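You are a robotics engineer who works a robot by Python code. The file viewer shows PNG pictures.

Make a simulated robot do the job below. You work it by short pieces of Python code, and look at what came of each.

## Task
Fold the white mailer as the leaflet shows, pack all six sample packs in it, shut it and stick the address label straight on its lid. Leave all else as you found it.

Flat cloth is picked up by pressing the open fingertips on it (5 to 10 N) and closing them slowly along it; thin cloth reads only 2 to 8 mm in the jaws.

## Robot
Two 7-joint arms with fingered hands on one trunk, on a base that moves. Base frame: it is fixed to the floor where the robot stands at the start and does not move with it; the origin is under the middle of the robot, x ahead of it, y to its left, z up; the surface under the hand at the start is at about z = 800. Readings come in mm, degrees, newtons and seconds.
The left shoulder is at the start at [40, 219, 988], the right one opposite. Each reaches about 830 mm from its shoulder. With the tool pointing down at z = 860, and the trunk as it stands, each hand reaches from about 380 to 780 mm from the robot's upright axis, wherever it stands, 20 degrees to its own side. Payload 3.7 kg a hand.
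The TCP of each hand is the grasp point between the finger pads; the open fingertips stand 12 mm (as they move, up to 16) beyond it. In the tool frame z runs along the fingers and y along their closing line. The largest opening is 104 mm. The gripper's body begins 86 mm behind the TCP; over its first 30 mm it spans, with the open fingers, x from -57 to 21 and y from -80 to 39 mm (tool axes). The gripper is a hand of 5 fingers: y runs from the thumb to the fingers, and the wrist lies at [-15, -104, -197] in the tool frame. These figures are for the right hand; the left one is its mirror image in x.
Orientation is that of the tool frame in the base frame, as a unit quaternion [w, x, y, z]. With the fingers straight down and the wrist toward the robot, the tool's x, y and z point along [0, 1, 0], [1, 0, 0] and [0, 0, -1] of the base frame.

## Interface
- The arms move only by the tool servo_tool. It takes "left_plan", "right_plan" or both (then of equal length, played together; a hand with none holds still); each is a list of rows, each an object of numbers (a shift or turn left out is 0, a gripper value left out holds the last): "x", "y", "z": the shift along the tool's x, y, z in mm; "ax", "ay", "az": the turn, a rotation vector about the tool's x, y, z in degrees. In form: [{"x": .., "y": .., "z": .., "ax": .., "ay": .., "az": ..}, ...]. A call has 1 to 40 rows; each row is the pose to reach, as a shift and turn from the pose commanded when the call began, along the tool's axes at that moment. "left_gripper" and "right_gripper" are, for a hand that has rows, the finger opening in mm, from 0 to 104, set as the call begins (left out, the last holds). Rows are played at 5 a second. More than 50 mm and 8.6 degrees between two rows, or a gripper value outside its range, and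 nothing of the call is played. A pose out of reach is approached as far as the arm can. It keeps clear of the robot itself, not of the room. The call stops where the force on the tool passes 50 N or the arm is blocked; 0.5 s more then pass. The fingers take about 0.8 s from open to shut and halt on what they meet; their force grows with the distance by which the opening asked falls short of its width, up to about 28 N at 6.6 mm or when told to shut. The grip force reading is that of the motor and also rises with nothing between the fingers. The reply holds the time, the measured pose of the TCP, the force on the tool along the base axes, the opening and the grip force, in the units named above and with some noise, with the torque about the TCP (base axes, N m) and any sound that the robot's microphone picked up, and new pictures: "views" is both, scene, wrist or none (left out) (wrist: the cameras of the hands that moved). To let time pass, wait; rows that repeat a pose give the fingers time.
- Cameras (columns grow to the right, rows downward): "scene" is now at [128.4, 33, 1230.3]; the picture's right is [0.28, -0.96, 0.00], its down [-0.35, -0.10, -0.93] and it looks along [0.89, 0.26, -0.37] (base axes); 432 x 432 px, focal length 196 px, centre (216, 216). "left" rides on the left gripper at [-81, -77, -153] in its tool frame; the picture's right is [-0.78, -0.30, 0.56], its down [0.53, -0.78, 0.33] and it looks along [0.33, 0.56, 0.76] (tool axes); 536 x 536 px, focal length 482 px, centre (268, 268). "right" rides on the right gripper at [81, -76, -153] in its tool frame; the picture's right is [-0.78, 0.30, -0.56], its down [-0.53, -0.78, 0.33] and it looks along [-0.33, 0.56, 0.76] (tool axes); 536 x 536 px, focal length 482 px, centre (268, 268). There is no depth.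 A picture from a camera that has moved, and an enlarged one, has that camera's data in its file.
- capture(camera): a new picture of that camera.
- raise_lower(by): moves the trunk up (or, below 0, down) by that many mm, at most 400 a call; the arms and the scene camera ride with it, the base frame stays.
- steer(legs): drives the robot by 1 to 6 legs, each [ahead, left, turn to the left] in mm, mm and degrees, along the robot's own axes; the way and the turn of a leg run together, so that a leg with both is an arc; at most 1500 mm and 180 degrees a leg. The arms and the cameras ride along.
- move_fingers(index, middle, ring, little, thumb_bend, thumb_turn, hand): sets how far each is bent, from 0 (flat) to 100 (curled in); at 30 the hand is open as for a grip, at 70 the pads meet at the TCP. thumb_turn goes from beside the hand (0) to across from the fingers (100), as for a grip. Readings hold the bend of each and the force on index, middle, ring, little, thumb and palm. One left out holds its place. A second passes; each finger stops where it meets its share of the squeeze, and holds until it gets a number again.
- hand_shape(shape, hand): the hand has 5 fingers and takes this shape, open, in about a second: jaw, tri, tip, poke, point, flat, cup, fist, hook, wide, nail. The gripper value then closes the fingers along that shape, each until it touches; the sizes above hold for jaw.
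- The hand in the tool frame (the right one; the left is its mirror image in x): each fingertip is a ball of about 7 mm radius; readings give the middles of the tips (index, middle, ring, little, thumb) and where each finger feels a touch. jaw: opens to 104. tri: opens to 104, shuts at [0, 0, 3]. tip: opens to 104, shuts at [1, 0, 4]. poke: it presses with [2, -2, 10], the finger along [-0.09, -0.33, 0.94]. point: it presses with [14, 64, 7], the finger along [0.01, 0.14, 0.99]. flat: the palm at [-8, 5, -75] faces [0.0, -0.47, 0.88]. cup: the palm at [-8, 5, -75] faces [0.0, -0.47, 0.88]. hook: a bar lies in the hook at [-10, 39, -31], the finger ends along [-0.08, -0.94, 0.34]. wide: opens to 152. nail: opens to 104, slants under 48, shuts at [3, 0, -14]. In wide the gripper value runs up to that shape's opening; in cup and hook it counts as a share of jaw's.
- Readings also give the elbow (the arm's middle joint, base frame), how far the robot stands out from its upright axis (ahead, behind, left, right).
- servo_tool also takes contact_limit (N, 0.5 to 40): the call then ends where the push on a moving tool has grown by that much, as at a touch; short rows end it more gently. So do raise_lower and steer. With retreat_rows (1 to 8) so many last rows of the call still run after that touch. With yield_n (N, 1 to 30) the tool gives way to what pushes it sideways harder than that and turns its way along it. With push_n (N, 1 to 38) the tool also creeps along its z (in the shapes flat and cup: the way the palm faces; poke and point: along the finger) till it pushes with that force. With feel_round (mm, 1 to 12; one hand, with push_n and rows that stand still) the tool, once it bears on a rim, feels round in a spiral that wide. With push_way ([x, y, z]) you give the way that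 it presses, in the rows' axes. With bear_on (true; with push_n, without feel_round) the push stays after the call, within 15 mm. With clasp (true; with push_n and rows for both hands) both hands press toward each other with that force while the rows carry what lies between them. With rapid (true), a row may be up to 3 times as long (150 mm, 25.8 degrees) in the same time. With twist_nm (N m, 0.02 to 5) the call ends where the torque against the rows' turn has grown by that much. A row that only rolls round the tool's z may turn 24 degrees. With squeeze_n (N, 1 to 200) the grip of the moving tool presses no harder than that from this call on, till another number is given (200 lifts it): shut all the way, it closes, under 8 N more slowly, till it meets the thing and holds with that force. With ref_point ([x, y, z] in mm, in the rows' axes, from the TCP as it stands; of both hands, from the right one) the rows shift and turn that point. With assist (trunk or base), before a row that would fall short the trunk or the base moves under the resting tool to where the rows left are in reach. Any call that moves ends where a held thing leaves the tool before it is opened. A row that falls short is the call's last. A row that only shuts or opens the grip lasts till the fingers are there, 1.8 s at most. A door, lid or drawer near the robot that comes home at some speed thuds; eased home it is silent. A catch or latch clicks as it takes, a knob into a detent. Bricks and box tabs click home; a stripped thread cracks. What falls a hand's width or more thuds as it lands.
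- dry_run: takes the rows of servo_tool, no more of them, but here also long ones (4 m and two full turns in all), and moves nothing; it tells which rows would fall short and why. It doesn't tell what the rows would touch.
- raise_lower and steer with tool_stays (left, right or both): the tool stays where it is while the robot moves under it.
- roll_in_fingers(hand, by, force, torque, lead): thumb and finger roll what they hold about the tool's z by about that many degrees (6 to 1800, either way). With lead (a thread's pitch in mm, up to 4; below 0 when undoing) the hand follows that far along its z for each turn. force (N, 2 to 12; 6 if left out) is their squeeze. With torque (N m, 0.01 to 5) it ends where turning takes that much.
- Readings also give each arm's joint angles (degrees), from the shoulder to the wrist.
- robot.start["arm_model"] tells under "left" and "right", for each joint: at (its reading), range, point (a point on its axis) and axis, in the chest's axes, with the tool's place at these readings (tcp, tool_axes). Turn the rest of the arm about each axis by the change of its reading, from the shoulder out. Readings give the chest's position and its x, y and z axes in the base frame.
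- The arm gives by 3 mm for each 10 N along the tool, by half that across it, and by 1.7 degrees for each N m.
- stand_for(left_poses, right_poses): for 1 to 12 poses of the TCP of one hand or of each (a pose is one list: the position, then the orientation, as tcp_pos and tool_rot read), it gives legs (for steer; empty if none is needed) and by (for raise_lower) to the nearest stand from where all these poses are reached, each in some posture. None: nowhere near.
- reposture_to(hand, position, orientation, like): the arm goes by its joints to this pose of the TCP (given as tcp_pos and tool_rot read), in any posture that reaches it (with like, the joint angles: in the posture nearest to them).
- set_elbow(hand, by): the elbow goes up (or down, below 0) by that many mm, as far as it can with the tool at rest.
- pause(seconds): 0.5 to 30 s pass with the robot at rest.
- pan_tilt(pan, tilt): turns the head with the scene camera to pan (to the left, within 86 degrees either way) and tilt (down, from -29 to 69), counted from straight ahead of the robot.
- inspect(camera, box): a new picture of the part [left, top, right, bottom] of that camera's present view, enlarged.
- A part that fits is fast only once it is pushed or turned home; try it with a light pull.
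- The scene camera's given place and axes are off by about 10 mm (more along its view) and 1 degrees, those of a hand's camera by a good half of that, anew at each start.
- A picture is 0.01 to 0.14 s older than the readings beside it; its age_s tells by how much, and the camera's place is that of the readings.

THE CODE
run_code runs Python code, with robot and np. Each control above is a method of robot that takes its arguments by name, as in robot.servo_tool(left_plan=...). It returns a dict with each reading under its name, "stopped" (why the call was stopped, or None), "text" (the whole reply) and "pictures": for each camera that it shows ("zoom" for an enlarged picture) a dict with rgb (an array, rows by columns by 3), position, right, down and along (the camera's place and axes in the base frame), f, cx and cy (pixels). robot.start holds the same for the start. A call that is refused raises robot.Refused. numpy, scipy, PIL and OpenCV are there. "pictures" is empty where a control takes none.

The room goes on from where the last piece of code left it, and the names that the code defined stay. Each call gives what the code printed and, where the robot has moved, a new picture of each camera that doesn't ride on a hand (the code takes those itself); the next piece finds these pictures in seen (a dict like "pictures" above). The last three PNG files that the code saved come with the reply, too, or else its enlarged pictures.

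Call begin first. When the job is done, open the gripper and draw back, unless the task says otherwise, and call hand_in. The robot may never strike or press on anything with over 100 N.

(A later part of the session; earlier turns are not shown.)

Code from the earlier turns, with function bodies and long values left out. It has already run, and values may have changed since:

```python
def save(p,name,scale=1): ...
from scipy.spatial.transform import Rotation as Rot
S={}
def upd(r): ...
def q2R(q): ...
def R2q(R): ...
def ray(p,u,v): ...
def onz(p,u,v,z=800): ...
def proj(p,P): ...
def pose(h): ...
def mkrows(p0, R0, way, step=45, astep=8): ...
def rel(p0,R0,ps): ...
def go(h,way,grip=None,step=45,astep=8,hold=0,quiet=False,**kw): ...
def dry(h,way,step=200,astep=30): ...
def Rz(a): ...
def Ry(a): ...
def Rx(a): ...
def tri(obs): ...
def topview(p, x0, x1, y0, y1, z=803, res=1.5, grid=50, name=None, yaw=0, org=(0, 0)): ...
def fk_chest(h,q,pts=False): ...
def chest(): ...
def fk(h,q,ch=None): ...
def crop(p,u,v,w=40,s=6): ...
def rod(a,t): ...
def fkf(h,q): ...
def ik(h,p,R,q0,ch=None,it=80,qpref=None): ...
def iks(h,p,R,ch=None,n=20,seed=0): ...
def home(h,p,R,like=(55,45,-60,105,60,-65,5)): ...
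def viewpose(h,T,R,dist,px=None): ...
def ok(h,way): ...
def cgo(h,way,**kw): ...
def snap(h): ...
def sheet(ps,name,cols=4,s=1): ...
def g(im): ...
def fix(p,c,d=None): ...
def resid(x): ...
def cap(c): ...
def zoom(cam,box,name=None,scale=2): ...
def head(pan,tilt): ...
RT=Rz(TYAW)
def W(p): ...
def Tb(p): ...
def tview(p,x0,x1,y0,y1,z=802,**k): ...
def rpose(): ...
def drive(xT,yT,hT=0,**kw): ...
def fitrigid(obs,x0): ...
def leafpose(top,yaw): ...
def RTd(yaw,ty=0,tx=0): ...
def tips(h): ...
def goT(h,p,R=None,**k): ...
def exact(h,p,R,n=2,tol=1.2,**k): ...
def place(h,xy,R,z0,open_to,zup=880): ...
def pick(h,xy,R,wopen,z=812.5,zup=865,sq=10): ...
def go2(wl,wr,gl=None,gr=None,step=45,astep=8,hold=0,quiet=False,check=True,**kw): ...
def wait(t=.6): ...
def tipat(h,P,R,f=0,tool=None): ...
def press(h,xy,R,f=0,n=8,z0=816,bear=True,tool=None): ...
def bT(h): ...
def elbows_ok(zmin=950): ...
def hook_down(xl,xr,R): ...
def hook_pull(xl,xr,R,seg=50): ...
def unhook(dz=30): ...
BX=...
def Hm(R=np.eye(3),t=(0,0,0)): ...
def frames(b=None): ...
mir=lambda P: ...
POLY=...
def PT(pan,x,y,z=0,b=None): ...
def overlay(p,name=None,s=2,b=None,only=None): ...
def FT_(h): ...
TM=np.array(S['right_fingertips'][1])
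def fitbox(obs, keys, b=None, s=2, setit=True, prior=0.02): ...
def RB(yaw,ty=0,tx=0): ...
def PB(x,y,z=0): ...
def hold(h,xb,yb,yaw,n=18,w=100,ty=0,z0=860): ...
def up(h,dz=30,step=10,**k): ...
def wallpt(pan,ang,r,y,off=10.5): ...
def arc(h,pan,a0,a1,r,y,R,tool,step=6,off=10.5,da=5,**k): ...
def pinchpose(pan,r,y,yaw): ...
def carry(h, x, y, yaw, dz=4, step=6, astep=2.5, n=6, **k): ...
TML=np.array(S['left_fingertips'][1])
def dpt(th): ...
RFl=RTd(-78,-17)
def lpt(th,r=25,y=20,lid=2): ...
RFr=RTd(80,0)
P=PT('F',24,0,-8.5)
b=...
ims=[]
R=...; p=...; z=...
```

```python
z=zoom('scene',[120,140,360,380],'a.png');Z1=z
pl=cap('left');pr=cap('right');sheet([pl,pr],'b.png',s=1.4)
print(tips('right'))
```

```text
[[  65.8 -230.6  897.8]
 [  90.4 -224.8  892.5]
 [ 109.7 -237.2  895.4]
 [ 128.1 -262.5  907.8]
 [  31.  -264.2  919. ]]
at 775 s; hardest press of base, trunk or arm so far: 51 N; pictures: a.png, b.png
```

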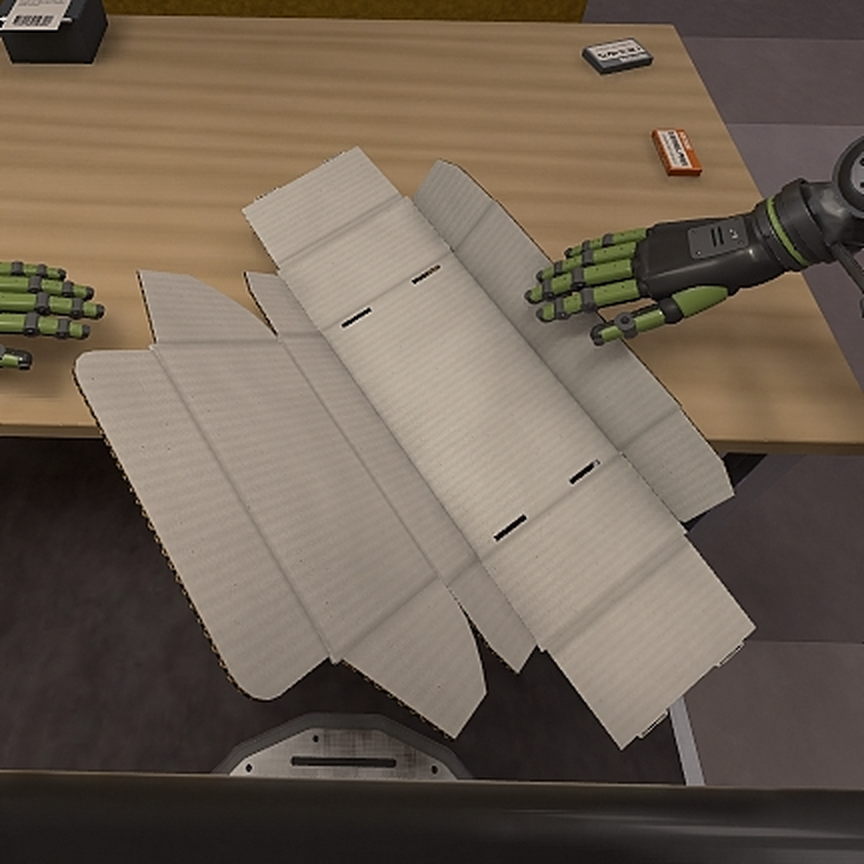

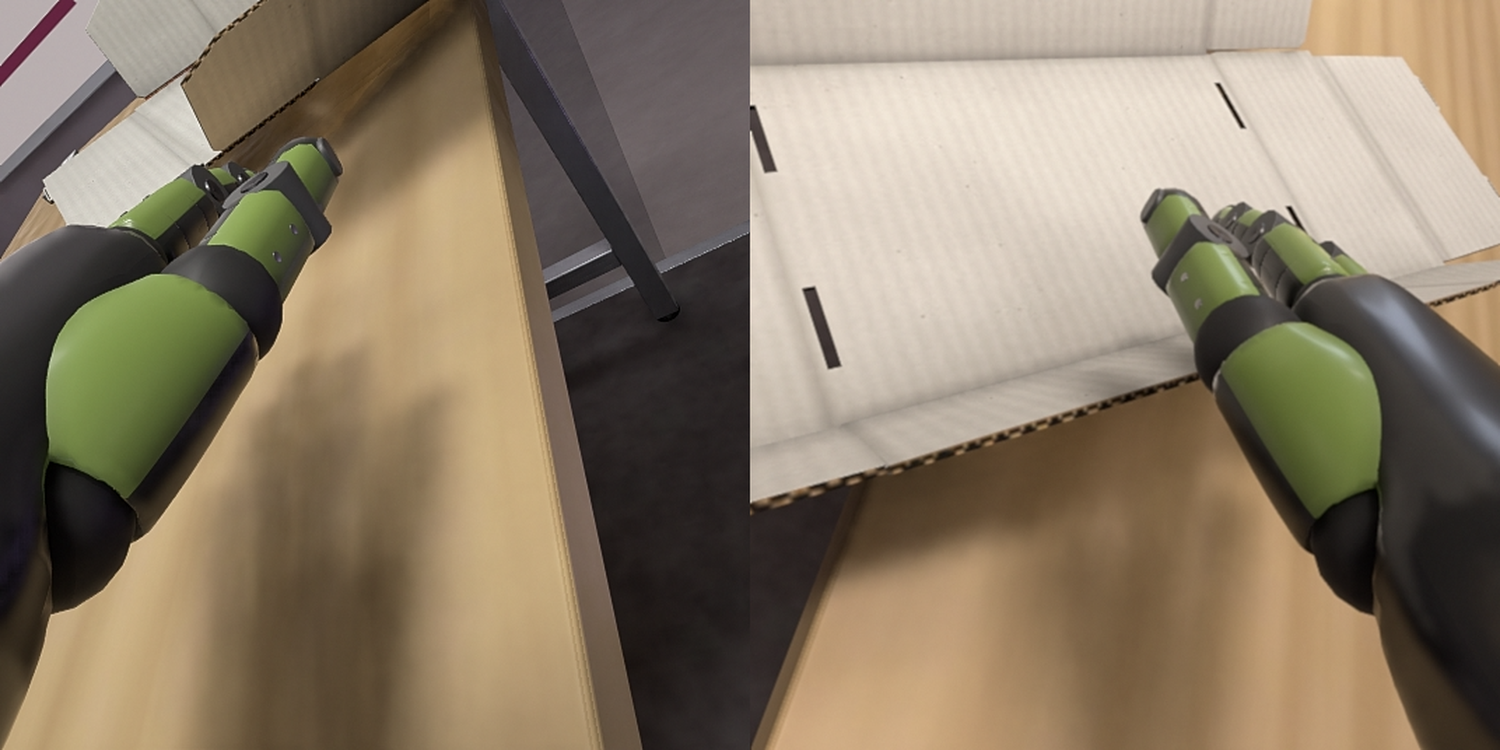

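```python
z=Z1
b=fitbox([(z,'base',42,119.5,510,528),(z,'base',-42,119.5,584,472),(z,'base',42,-119.5,356,318),(z,'base',-42,-119.5,426,274),(z,'iR',79,76,243,208),(z,'iR',79,-76,358,146),(z,'iL',79,76,757,627),(z,'iL',79,-76,622,749),(z,'eFL',77,64,734,494),(z,'eFR',77,-64,439,159),(z,'F',79.5,-122,682,404),(z,'F',79.5,122,497,201),(z,'lid',158,114,333,662),(z,'lid',158,-114,150,346),(z,'lid',0,114,440,580),(z,'eBL',77,-64,519,673),(pr,'base',42,119.5,12,137,1.4),(pr,'base',-42,119.5,72,327,1.4),(pr,'base',42,-119.5,480,105,1.4),(pr,'F',79.5,-122,136,467,1.4)],['x','y','yaw','z','roll','pitch','F','B','lid','sL','sR'],b=dict(BX,yaw=118,F=60,B=57),setit=False)
overlay(z,'a.png',b=b)
def com(b):
    F=frames(b);m=0;c=np.zeros(3)
    for k,P in POLY.items():
        P=np.array(P,float);x,y=P.T;cr=x*np.roll(y,-1)-np.roll(x,-1)*y;A=cr.sum()/2;cx=((x+np.roll(x,-1))*cr).sum()/6/A;cy=((y+np.roll(y,-1))*cr).sum()/6/A
        m+=abs(A);c+=abs(A)*(F[k]@[cx,cy,0,1])[:3]
    return c/m
print(com(b),com(BX),com(dict(BX,x=82.3,y=-117,yaw=87.1,F=90)))
for y in(-122,-60,0,60,122):print(PT('F',79.5,y,0,b),PT('F',0,y,0,b))
```

```text
{'x': 38.2, 'y': -168.3, 'yaw': 124.5, 'z': 812.3, 'roll': -11.2, 'pitch': 6.8, 'F': 62.3, 'B': 54.4, 'lid': -1.7, 'sL': -0.5, 'sR': 0.0} res mm [2.2 0.4 2.4 1.  2.7 0.3 0.4 0.9 0.9 1.8 2.2 1.2 0.4 0.1 3.2 1.7 2.  1.5
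 0.9 1.1]
[  -7.8 -120.2  858.8] [ 18.9 -97.4 858.3] [ 85.4 -57.1 859.7]
[  -7.8 -336.7  871.4] [ -12.7 -305.5  798.5]
[  41.5 -301.1  883.4] [  36.6 -269.9  810.4]
[  89.2 -266.7  894.9] [  84.3 -235.4  822. ]
[ 136.9 -232.2  906.5] [ 132.  -200.9  833.6]
[ 186.2 -196.6  918.5] [ 181.4 -165.3  845.5]
at 775 s; hardest press of base, trunk or arm so far: 51 N; pictures: a.png
```

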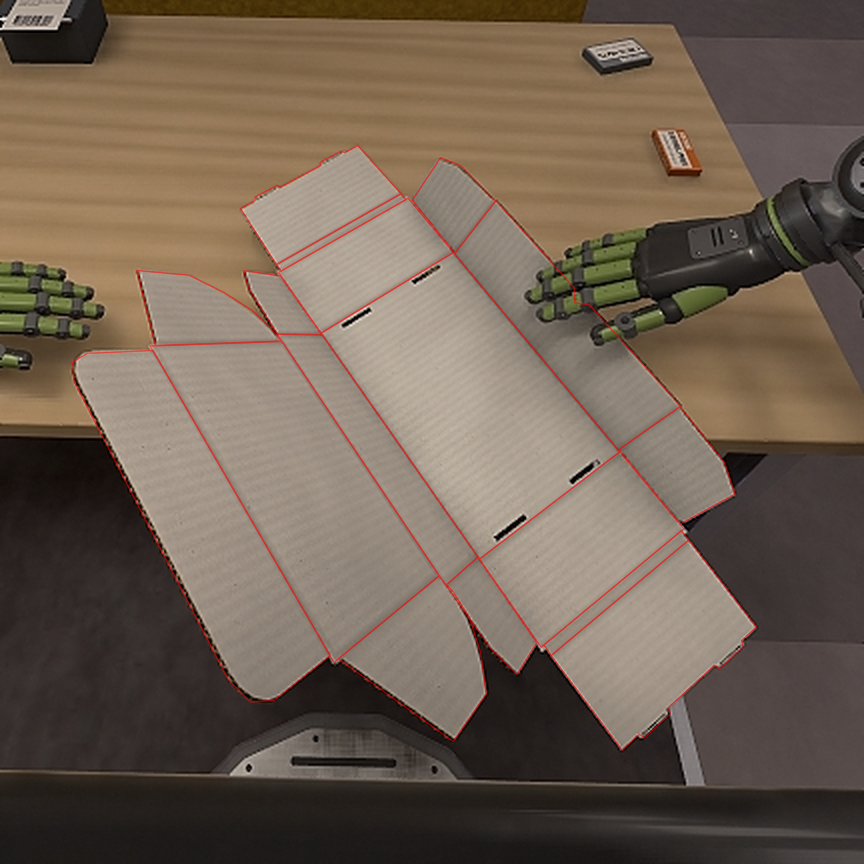

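```python
bt=b
p,R=pose('right')
way=[(p+RT@[7,0,-8],R),(p+RT@[13,0,-17],R),(p+RT@[19,0,-27],R),(p+RT@[22,-4,-33],R)]
go('right',way,step=2);wait(.8);print(bT('right'))
bf=dict(bt,x=40,z=802.5,roll=0,pitch=0,F=58)
z=zoom('scene',[120,140,360,380]);overlay(z,'a.png',b=bf);Z1=z
for k,pts_ in dict(tuck=[(75,-100),(75,100)],lid=[(0,-114),(158,-114)],dR=[(72,69),(72,127)],eBR=[(77,2),(77,64)],iR=[(0,0),(79,76),(79,-76)],sR=[(40,0)]).items():
    print(k,[PT(k,x,y,0,bf) for x,y in pts_])
```

```text
right t=779.5 T=[  82.7 -330.5  838.1] F=[-1.1  0.9 -0.1] w=95.9 ff=[0.0, 0.0, 0.7, 0.1, 0.1, 0.1] elbow=[-183. -539. 1123.] 
right t=780.3 T=[  82.5 -331.   838.3] F=[-0.5  0.4  0.3] w=95.9 ff=[0.0, 0.1, 0.6, 0.1, 0.1, 0.1] elbow=[-183. -539. 1123.] 
tuck [array([ -30.2,  110.4, 1052.5]), array([-195. ,   -2.9, 1052.5])]
lid [array([ 61.3,   2. , 867.1]), array([  7.1,  80.9, 992.8])]
dR [array([ 96.9,  77.2, 922. ]), array([ 77. , 106.2, 968.2])]
eBR [array([156.9,  13. , 804.1]), array([136.5,  42.7, 854.5])]
iR [array([215.5, -47.7, 802.5]), array([237.6,  59.7, 802.5]), array([323.7, -65.5, 802.5])]
sR [array([175.2, -75.4, 802.5])]
at 780 s; hardest press of base, trunk or arm so far: 51 N; pictures: scene, a.png
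```

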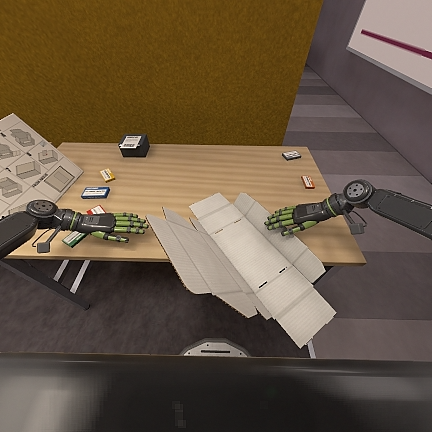

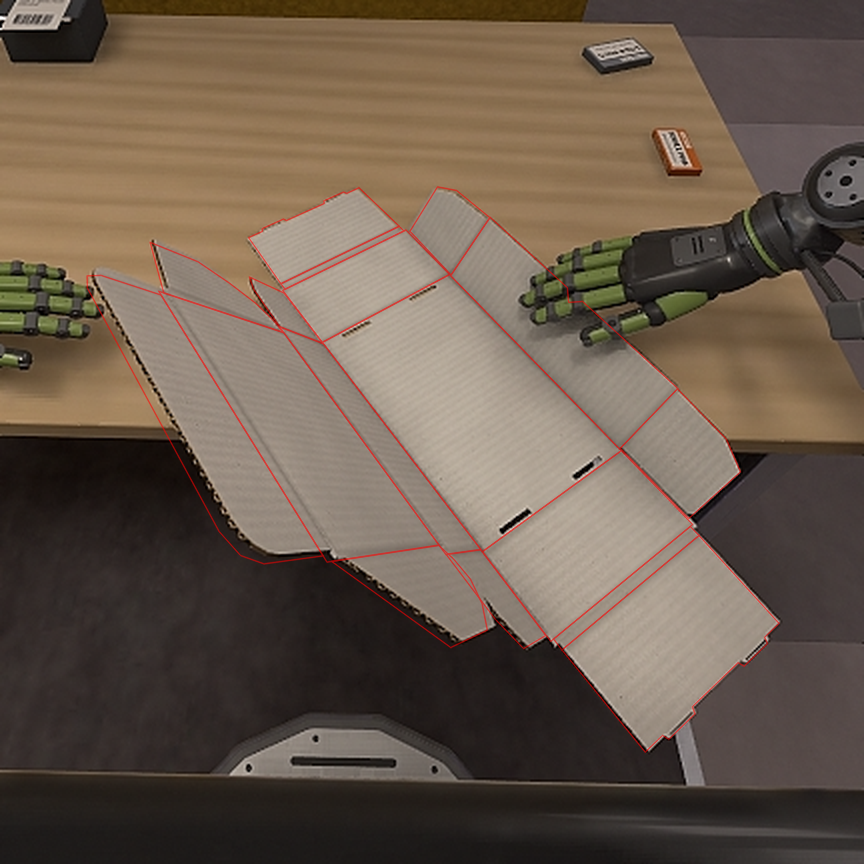

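```python
BX.update(bf);BX['B']=57
TRg=np.array(S['right_fingertips'][2]);t0=tips('right')[2];print(t0)
Fi=np.linalg.inv(frames()['F']);loc=(Fi@np.r_[t0,1])[:3];print(loc)
R1=RTd(95,38)
P1=PT('F',loc[0]-6,loc[1],loc[2]-4)
_,R0=pose('right')
rv=Rot.from_matrix(R1@R0.T).as_rotvec()
way=[tipat('right',t0+(P1-t0)*min(1,i/3),Rot.from_rotvec(rv*i/12).as_matrix()@R0,tool=TRg) for i in range(1,13)]
cgo('right',way,step=6,astep=2);wait(.5);print(bT('right'),tips('right'))
z=zoom('scene',[120,140,360,380]);overlay(z,'a.png')
```

```text
[ 131.3 -241.5  862.9]
[67.1 33.8  6.5]
right t=785.6 T=[ 107.5 -335.9  896.1] F=[-0.6  0.6  1.2] w=95.9 ff=[0.0, 0.1, 0.8, 0.0, 0.0, 0.0] elbow=[-110. -474. 1180.] 
right t=786.1 T=[ 107.6 -336.   896.4] F=[-0.1 -0.4  0.2] w=95.9 ff=[0.0, 0.0, 0.3, 0.1, 0.1, 0.0] elbow=[-110. -474. 1180.]  [[  88.4 -245.8  857.2]
 [ 111.1 -239.4  846.7]
 [ 132.4 -245.3  853.6]
 [ 155.9 -250.2  877.5]
 [  61.7 -265.7  898.2]]
at 786 s; hardest press of base, trunk or arm so far: 51 N; pictures: scene, a.png
```

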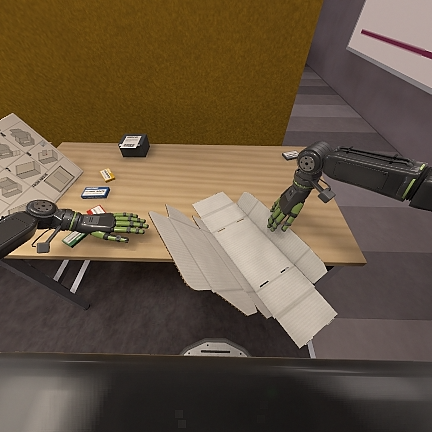

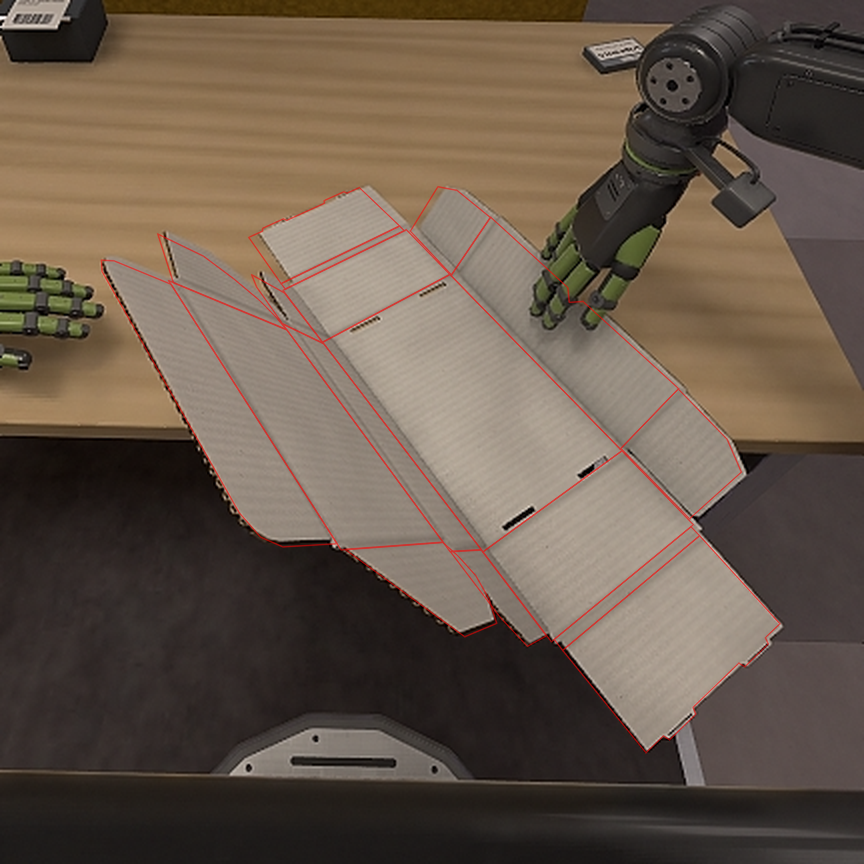

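```python
p,R=pose('right')
p1=p+RT@[-3,6,-14]
cgo('right',[(p1,R),(p1+RT@[30,-28,0],R)],step=2.5)
z=zoom('scene',[120,120,360,360]);a=overlay(z,s=1.7)
cgo('right',[(p1+RT@[62,-58,0],R)],step=2.5)
z=zoom('scene',[120,120,360,360]);sheet([a,overlay(z,s=1.7)],'a.png');save(z,'b.png',2);print(tips('right'))
```

```text
right t=791.2 T=[ 136.2 -357.9  881.6] F=[-0.4 -0.1 -0.3] w=95.9 ff=[0.0, 0.1, 0.1, 0.5, 0.0, 0.0] elbow=[-101. -466. 1168.] 
right t=795.3 T=[ 164.6 -389.   883.4] F=[-0.8  1.2  0.6] w=95.9 ff=[0.1, 0.0, 0.4, 0.0, 0.0, 0.1] elbow=[ -91. -453. 1168.] 
[[ 145.  -298.8  844.4]
 [ 167.7 -292.2  833.9]
 [ 189.7 -291.2  842.7]
 [ 213.3 -294.8  868.3]
 [ 118.4 -318.9  885.3]]
at 795 s; hardest press of base, trunk or arm so far: 51 N; pictures: scene, a.png, b.png
```

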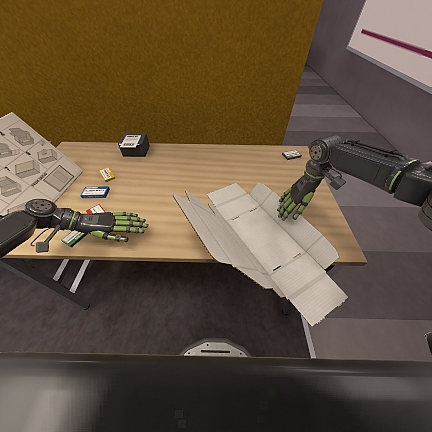

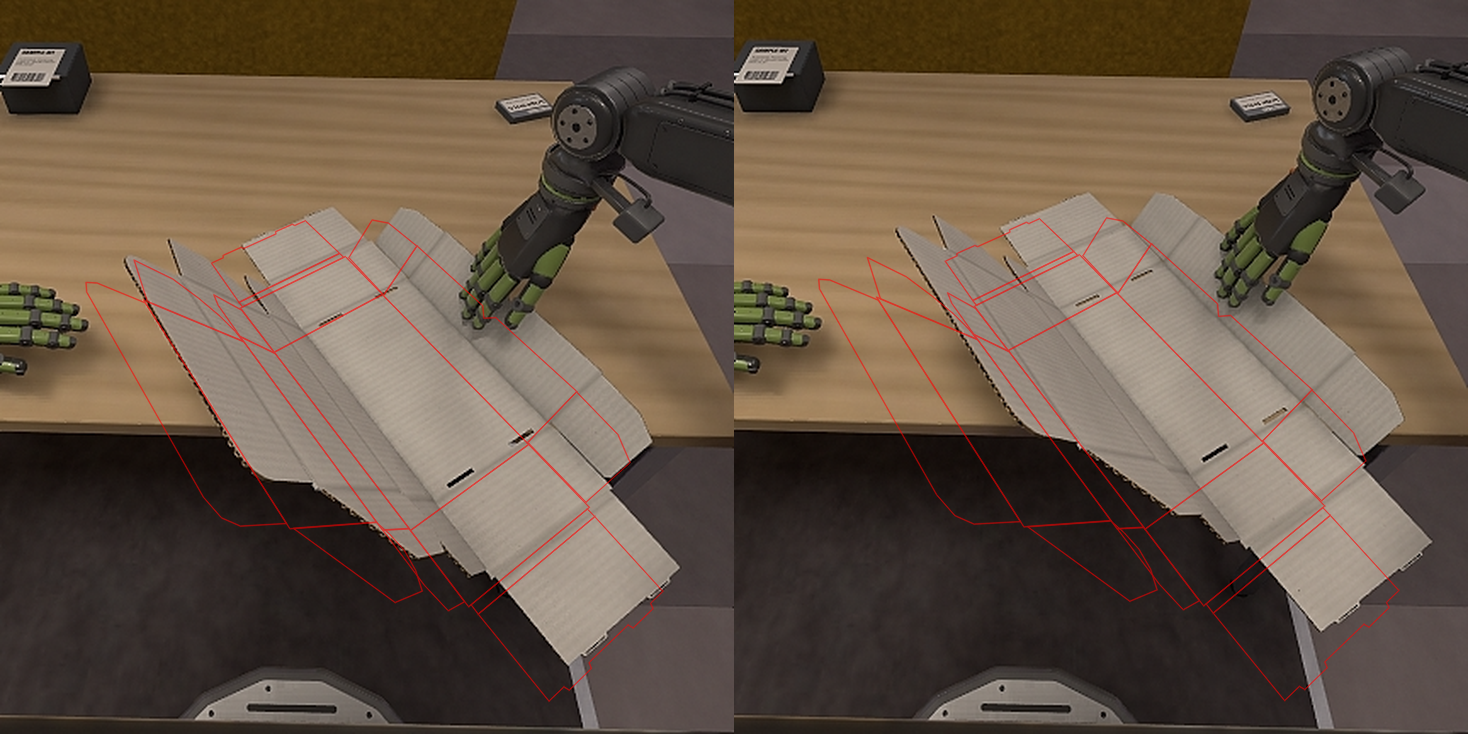

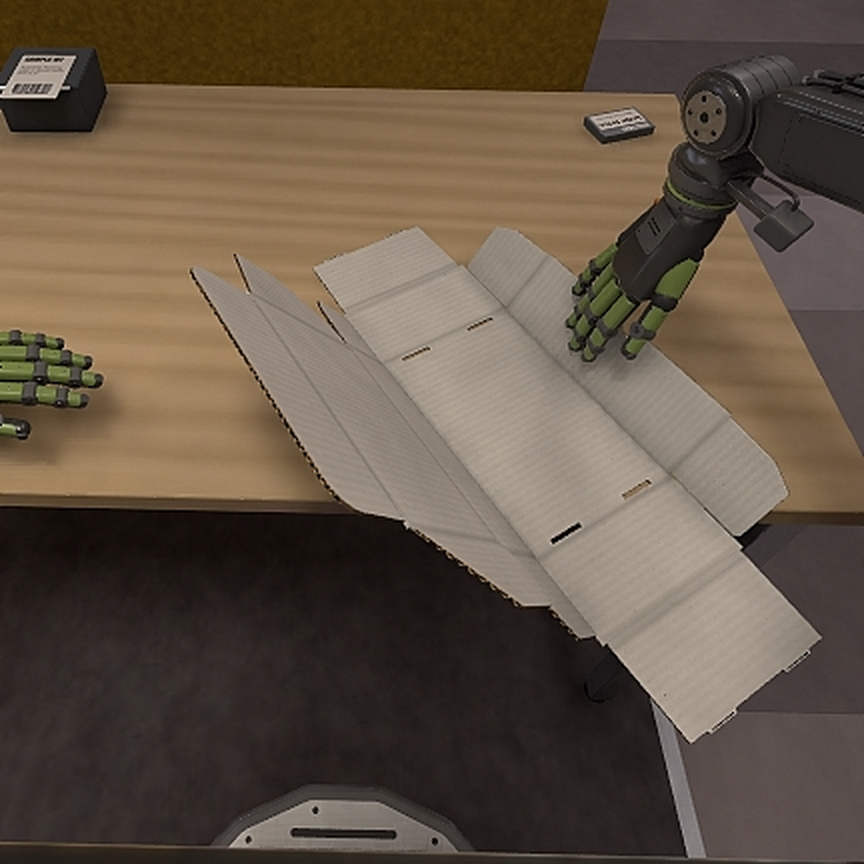

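```python
fitbox([(z,'base',42,119.5,566,533),(z,'base',-42,119.5,636,489),(z,'base',42,-119.5,415,354),(z,'base',-42,-119.5,480,324),(z,'iR',79,76,315,267),(z,'iR',79,-76,417,227),(z,'iL',79,76,822,636),(z,'iL',79,-76,694,742),(z,'eFL',77,64,790,493),(z,'eFR',77,-64,497,227),(z,'F',79.5,-122,730,415),(z,'lid',158,114,403,522),(z,'lid',158,-114,246,291),(z,'eBR',77,64,318,302)],['x','y','yaw','F','B','lid'],b=dict(BX,x=100,y=-225,yaw=122))
print(com(BX))
RFl=RTd(-62,-10)
P=PT('lid',25,0,-14);n=frames()['lid'][:3,2];nh=n*[1,1,0]/np.linalg.norm(n[:2]);print(P)
way=[tipat('left',P-nh*150+[0,40,-10],RFl,tool=TML),tipat('left',P-nh*25,RFl,tool=TML)]
print([Tb(w[0]+w[1]@[15,-104,-197]) for w in way],tips('left')[1],[PT('tuck',75,y) for y in(-100,0,100)])
cgo('left',way,step=15,contact_limit=3)
cgo('left',tipat('left',P,RFl,tool=TML),step=3,contact_limit=2)
z=zoom('scene',[120,120,360,360]);overlay(z,'a.png')
```

```text
{'x': 95.9, 'y': -226.9, 'yaw': 121.5, 'F': 55.8, 'B': 52.7, 'lid': 0.8} res mm [1.  1.1 2.5 0.7 2.8 2.3 1.4 3.8 0.5 3.1 0.8 5.3 2.1 2.8]
[  64.9 -176.2  857. ]
[ 14.2 -93.6 877.5]
[array([-171.8,  285.9, 1005.5]), array([-106.5,  139.3, 1015.5])] [ 78.9 176.6 871. ] [array([  40.7,   54.5, 1053. ]), array([ -44.5,    2.3, 1053. ]), array([-129.8,  -50. , 1053. ])]
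left t=810.9 T=[-56.2  13.7 837.3] F=[ 0.3 -0.9 -0.5] w=95.8 ff=[0.0, 0.0, 0.1, 0.1, 0.0, 0.1] elbow=[-246.  402. 1017.] 
left t=813.3 T=[-43.7 -10.8 838.4] F=[ 0.  -0.1  0.6] w=95.8 ff=[0.0, 0.1, 0.0, 0.0, 0.0, 0.0] elbow=[-224.  381. 1005.]
at 813 s; hardest press of base, trunk or arm so far: 51 N; pictures: scene, a.png
```

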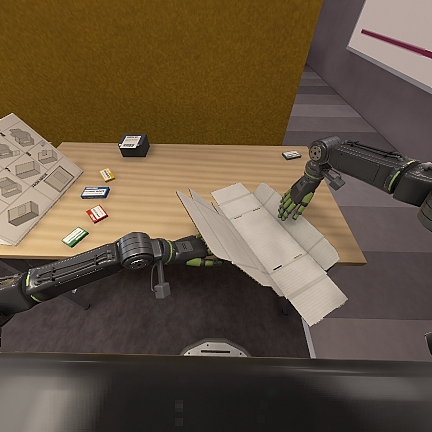

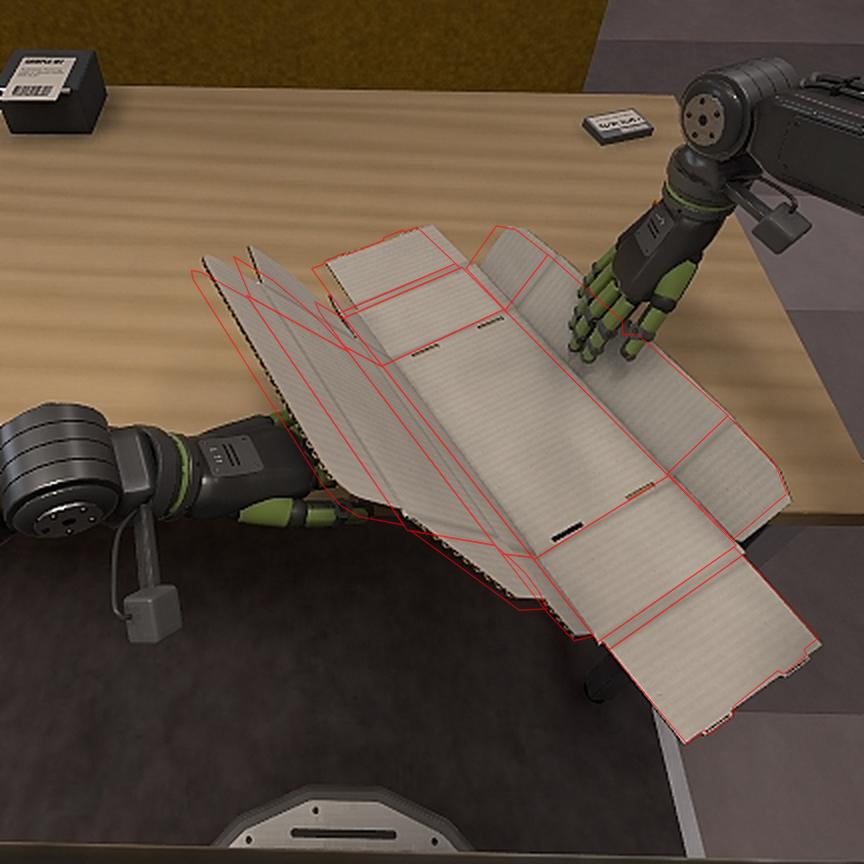

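```python
ims=[]
for dz in(20,40):
    p,R=pose('right');go('right',(p+RT@[-2,3,dz],R),step=4,quiet=True);wait(.8);print(bT('right'),bT('left'))
    z=zoom('scene',[120,120,360,360]);ims.append(overlay(z,s=1.7))
sheet(ims,'a.png')
```

```text
right t=816.2 T=[ 162.5 -384.2  903. ] F=[-0.3 -0.5  0.8] w=95.9 ff=[0.0, 0.1, 0.1, 0.0, 0.0, 0.0] elbow=[ -97. -455. 1177.]  left t=816.2 T=[-42.5 -11.2 839.2] F=[ 0.  -0.1 -0.8] w=95.8 ff=[0.0, 0.0, 0.0, 0.1, 0.0, 0.0] elbow=[-224.  381. 1005.] 
right t=819.5 T=[ 161.8 -381.5  941.7] F=[-0.8 -0.3 -0.1] w=95.9 ff=[0.1, 0.0, 0.1, 0.0, 0.1, 0.0] elbow=[ -98. -459. 1196.]  left t=819.5 T=[-42.5 -11.2 839.2] F=[-0.1 -0.3 -0.7] w=95.8 ff=[0.0, 0.0, 0.0, 0.1, 0.0, 0.0] elbow=[-224.  381. 1005.]
at 820 s; hardest press of base, trunk or arm so far: 51 N; pictures: scene, a.png
```

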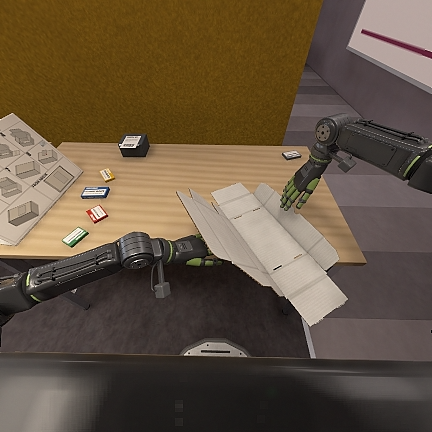

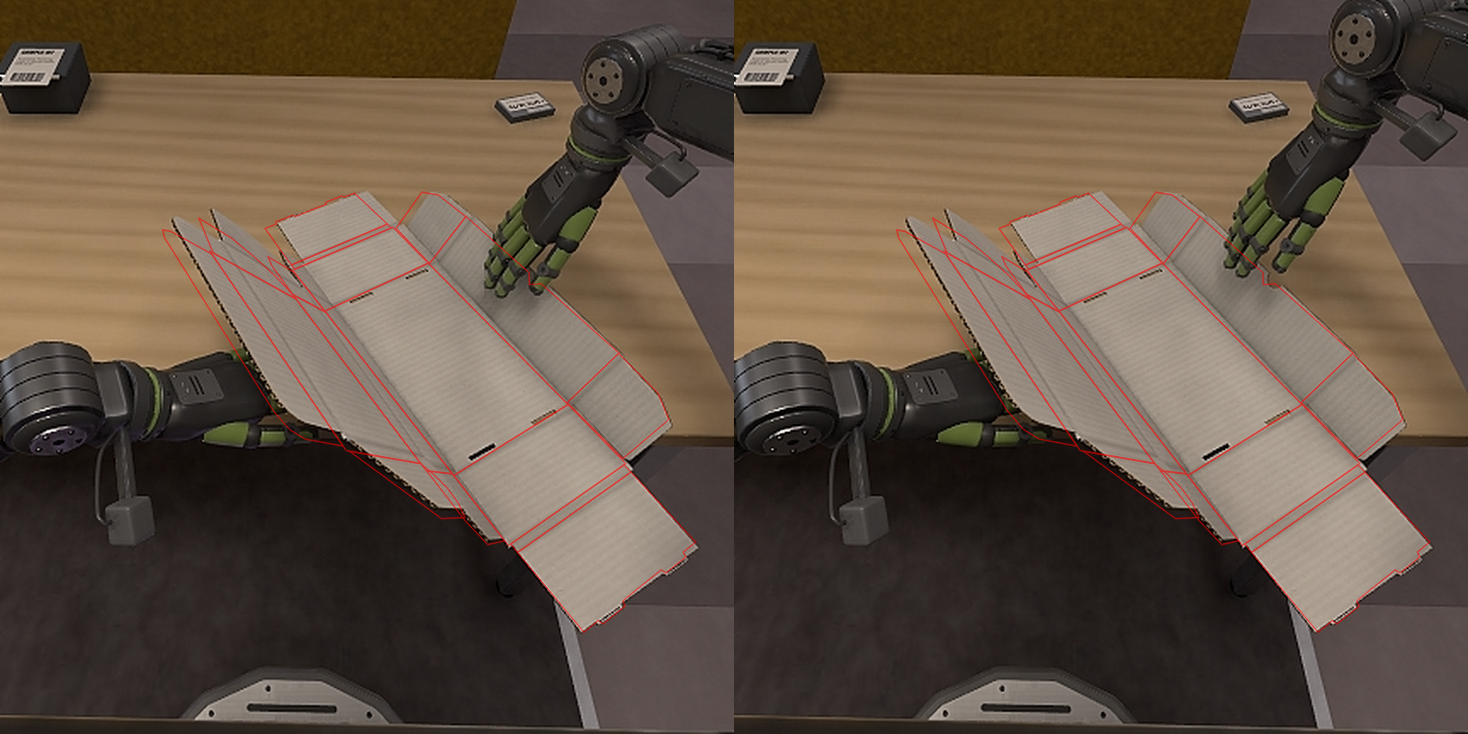

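```python
p,R=pose('right');cgo('right',[(p+[0,0,50],R),(W([120,-480,1020]),RTd(70,0))],quiet=True)
p,R=pose('left');p1=p+RT@[-8,12,0]+RT@[52,32,0]
cgo('left',[(p+RT@[-8,12,0],R),(p1,R)],step=10,quiet=True)
ims=[]
for k in(1,2):
    cgo('left',(p1+RT@[22*k,-28*k,0],R),step=3,contact_limit=3);print(tips('left')[1])
    z=zoom('scene',[120,120,360,360]);ims.append(overlay(z,s=1.7))
sheet(ims,'a.png');save(z,'b.png',2)
```

```text
left t=826.8 T=[ 24.6   6.3 838.5] F=[-1.6  0.6 -0.8] w=95.8 ff=[0.0, 0.3, 0.0, 0.1, 0.1, 0.0] elbow=[-196.  376. 1020.] 
[ 81.7 -78.2 875.3]
left t=830.1 T=[ 45.6 -25.9 839.9] F=[ 0.4 -0.9  0.6] w=95.8 ff=[0.0, 0.2, 0.0, 0.0, 0.0, 0.1] elbow=[-176.  342. 1008.] 
[ 103.6 -111.4  878.6]
at 830 s; hardest press of base, trunk or arm so far: 51 N; pictures: scene, a.png, b.png
```

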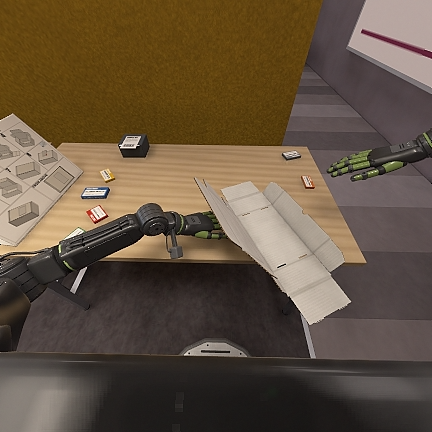

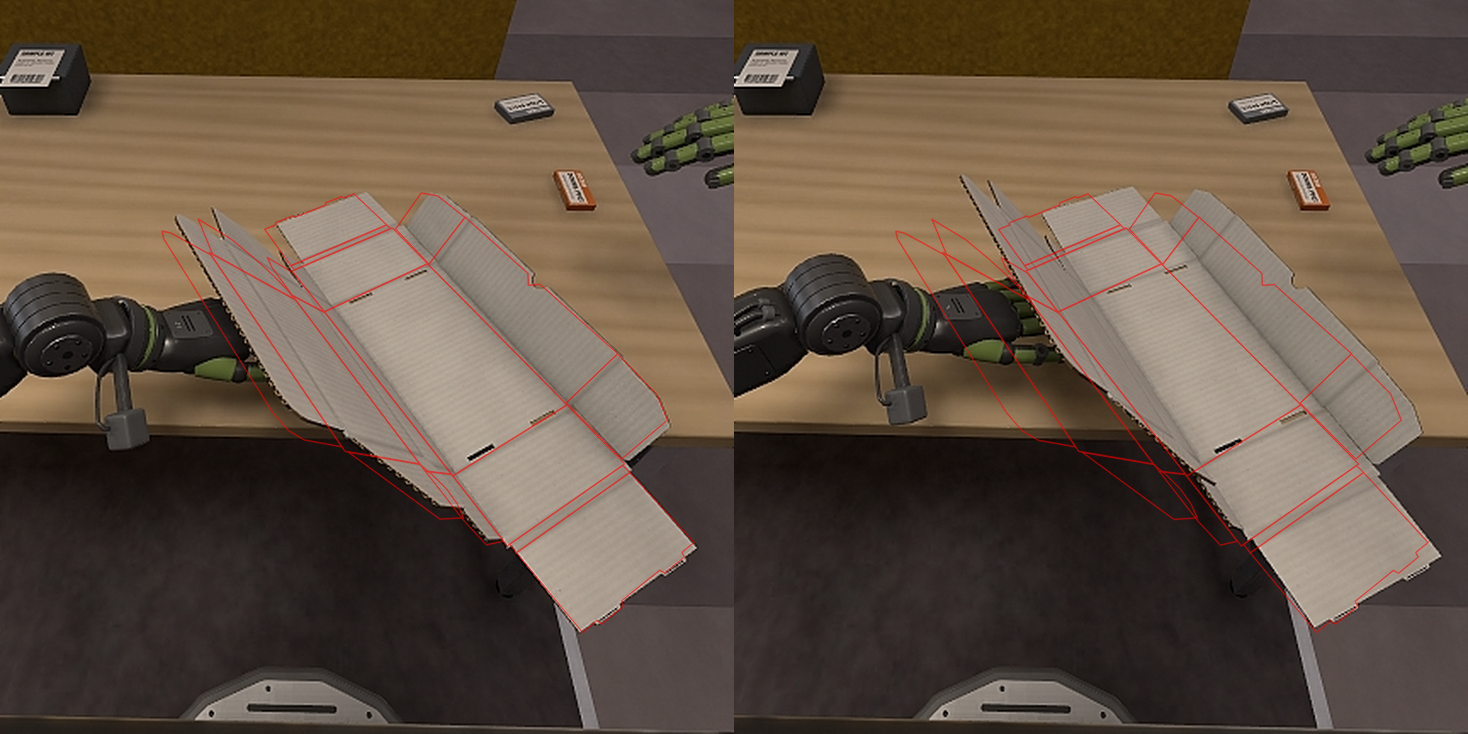

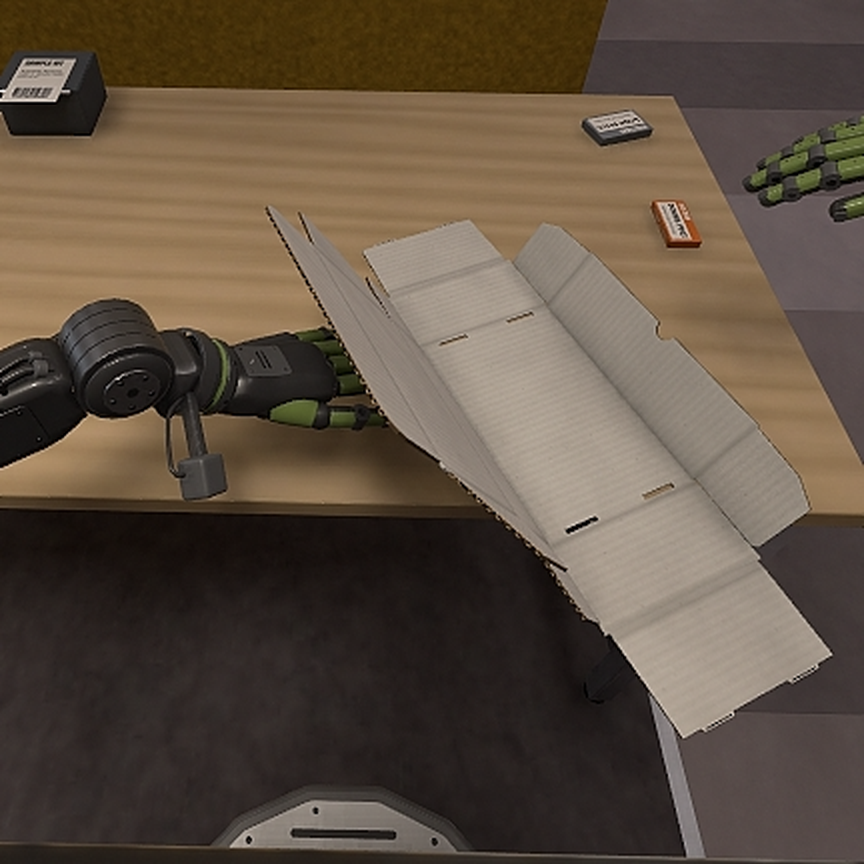

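```python
p,R=pose('left');cgo('left',[(p+RT@[-20,35,-8],R),(p+RT@[-40,200,-8],R)],step=12,quiet=True)
cgo('left',(W([20,250,1000]),RTd(-50)),quiet=True)
z=zoom('scene',[120,120,360,360]);save(z,'b.png',2)
upd(robot.hand_shape(shape='jaw',hand='right'))
```

```text
at 837 s; hardest press of base, trunk or arm so far: 51 N; pictures: scene, b.png
```

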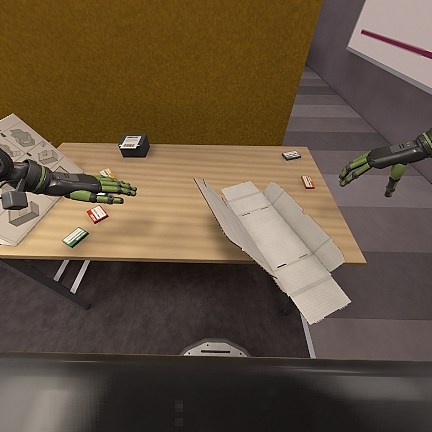

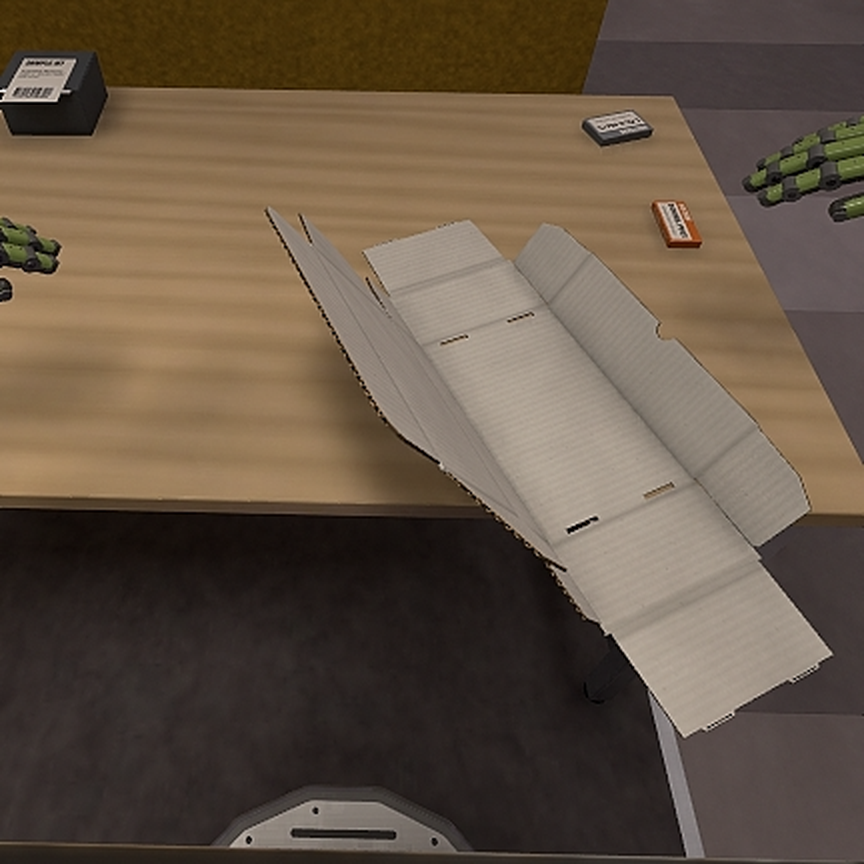

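```python
def slots(z,a,b_,c,d):
    return [(z,'base',x,y,*uv) for (x,y),uv in zip([(42,119.5),(-42,119.5),(42,-119.5),(-42,-119.5)],[a,b_,c,d]) if uv]
fitbox(slots(z,(581,524),(658,490),(453,340),(520,317))+[(z,'iR',79,76,363,250),(z,'iR',79,-76,470,220),(z,'iL',79,76,833,655),(z,'iL',79,-76,685,738),(z,'eFL',77,64,811,508),(z,'eFR',77,-64,544,223),(z,'F',79.5,-122,760,431),(z,'lid',158,114,440,466),(z,'dR',72,127,302,214)],['x','y','yaw','F','B'],b=dict(BX,lid=-2))
drive(-385,-290)
Pp=W(PT('F',52,-25,0));Rp=RB(-8,-15);print(Tb(Pp))
print(ok('right',[(Pp-Rp@[0,0,80],Rp),(Pp,Rp)]),ik('right',Pp,Rp,S['right_joint angles']))
z=zoom('scene',[90,110,330,350]);overlay(z,'a.png')
```

```text
{'x': 107.5, 'y': -260.3, 'yaw': 114.5, 'F': 60.4, 'B': 59.4} res mm [2.1 2.1 1.8 1.  0.6 1.2 1.2 2.9 0.6 2.2 5.2 3.4 2.1]
robot T [-386.2 -290. ] -0.1 None [588.0, 326.0, 598.0, 575.0]
[ 129.4 -368.7  847.7]
True (array([ 56.8,  21.6, -54.3,  55.1, 104.6, -83.2, -86.5]), np.float64(1.549189954391034e-13), 31.80521048722622, array([ 174.3, -540.1, 1030.7]))
at 845 s; hardest press of base, trunk or arm so far: 51 N; pictures: scene, a.png
```

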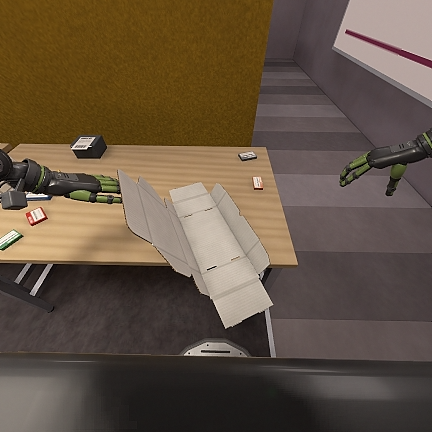

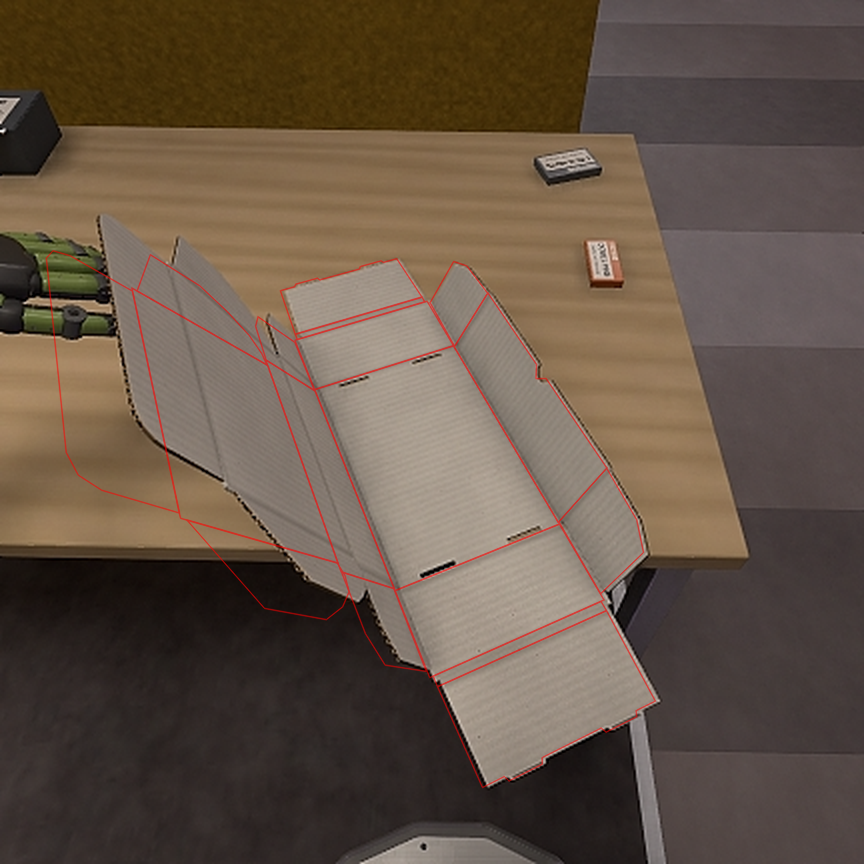

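```python
print(bT('left'))
p,R=pose('left');cgo('left',[(p+RT@[-15,60,-15],R),(p+RT@[-40,170,-15],R)],step=12,quiet=True)
z=zoom('scene',[90,110,330,350]);overlay(z,'a.png')
cgo('right',(Pp-Rp@[0,0,75],Rp),grip=56,quiet=True);exact('right',Pp-Rp@[0,0,75],Rp)
overlay(cap('right'),'b.png',1.5);print(tips('right'))
```

```text
left t=845.0 T=[  34.8   20.9 1002.1] F=[-0.7  0.8  1.8] w=95.8 ff=[0.0, 1.9, 0.0, 0.0, 0.0, 0.1] elbow=[-281.  238. 1157.] 
[[ 118.9 -355.3  924.1]
 [ 135.8 -350.8  923.9]
 [ 151.4 -346.2  929. ]
 [ 166.3 -344.7  940.8]
 [ 144.7 -420.7  906.6]]
at 852 s; hardest press of base, trunk or arm so far: 51 N; pictures: scene, a.png, b.png
```

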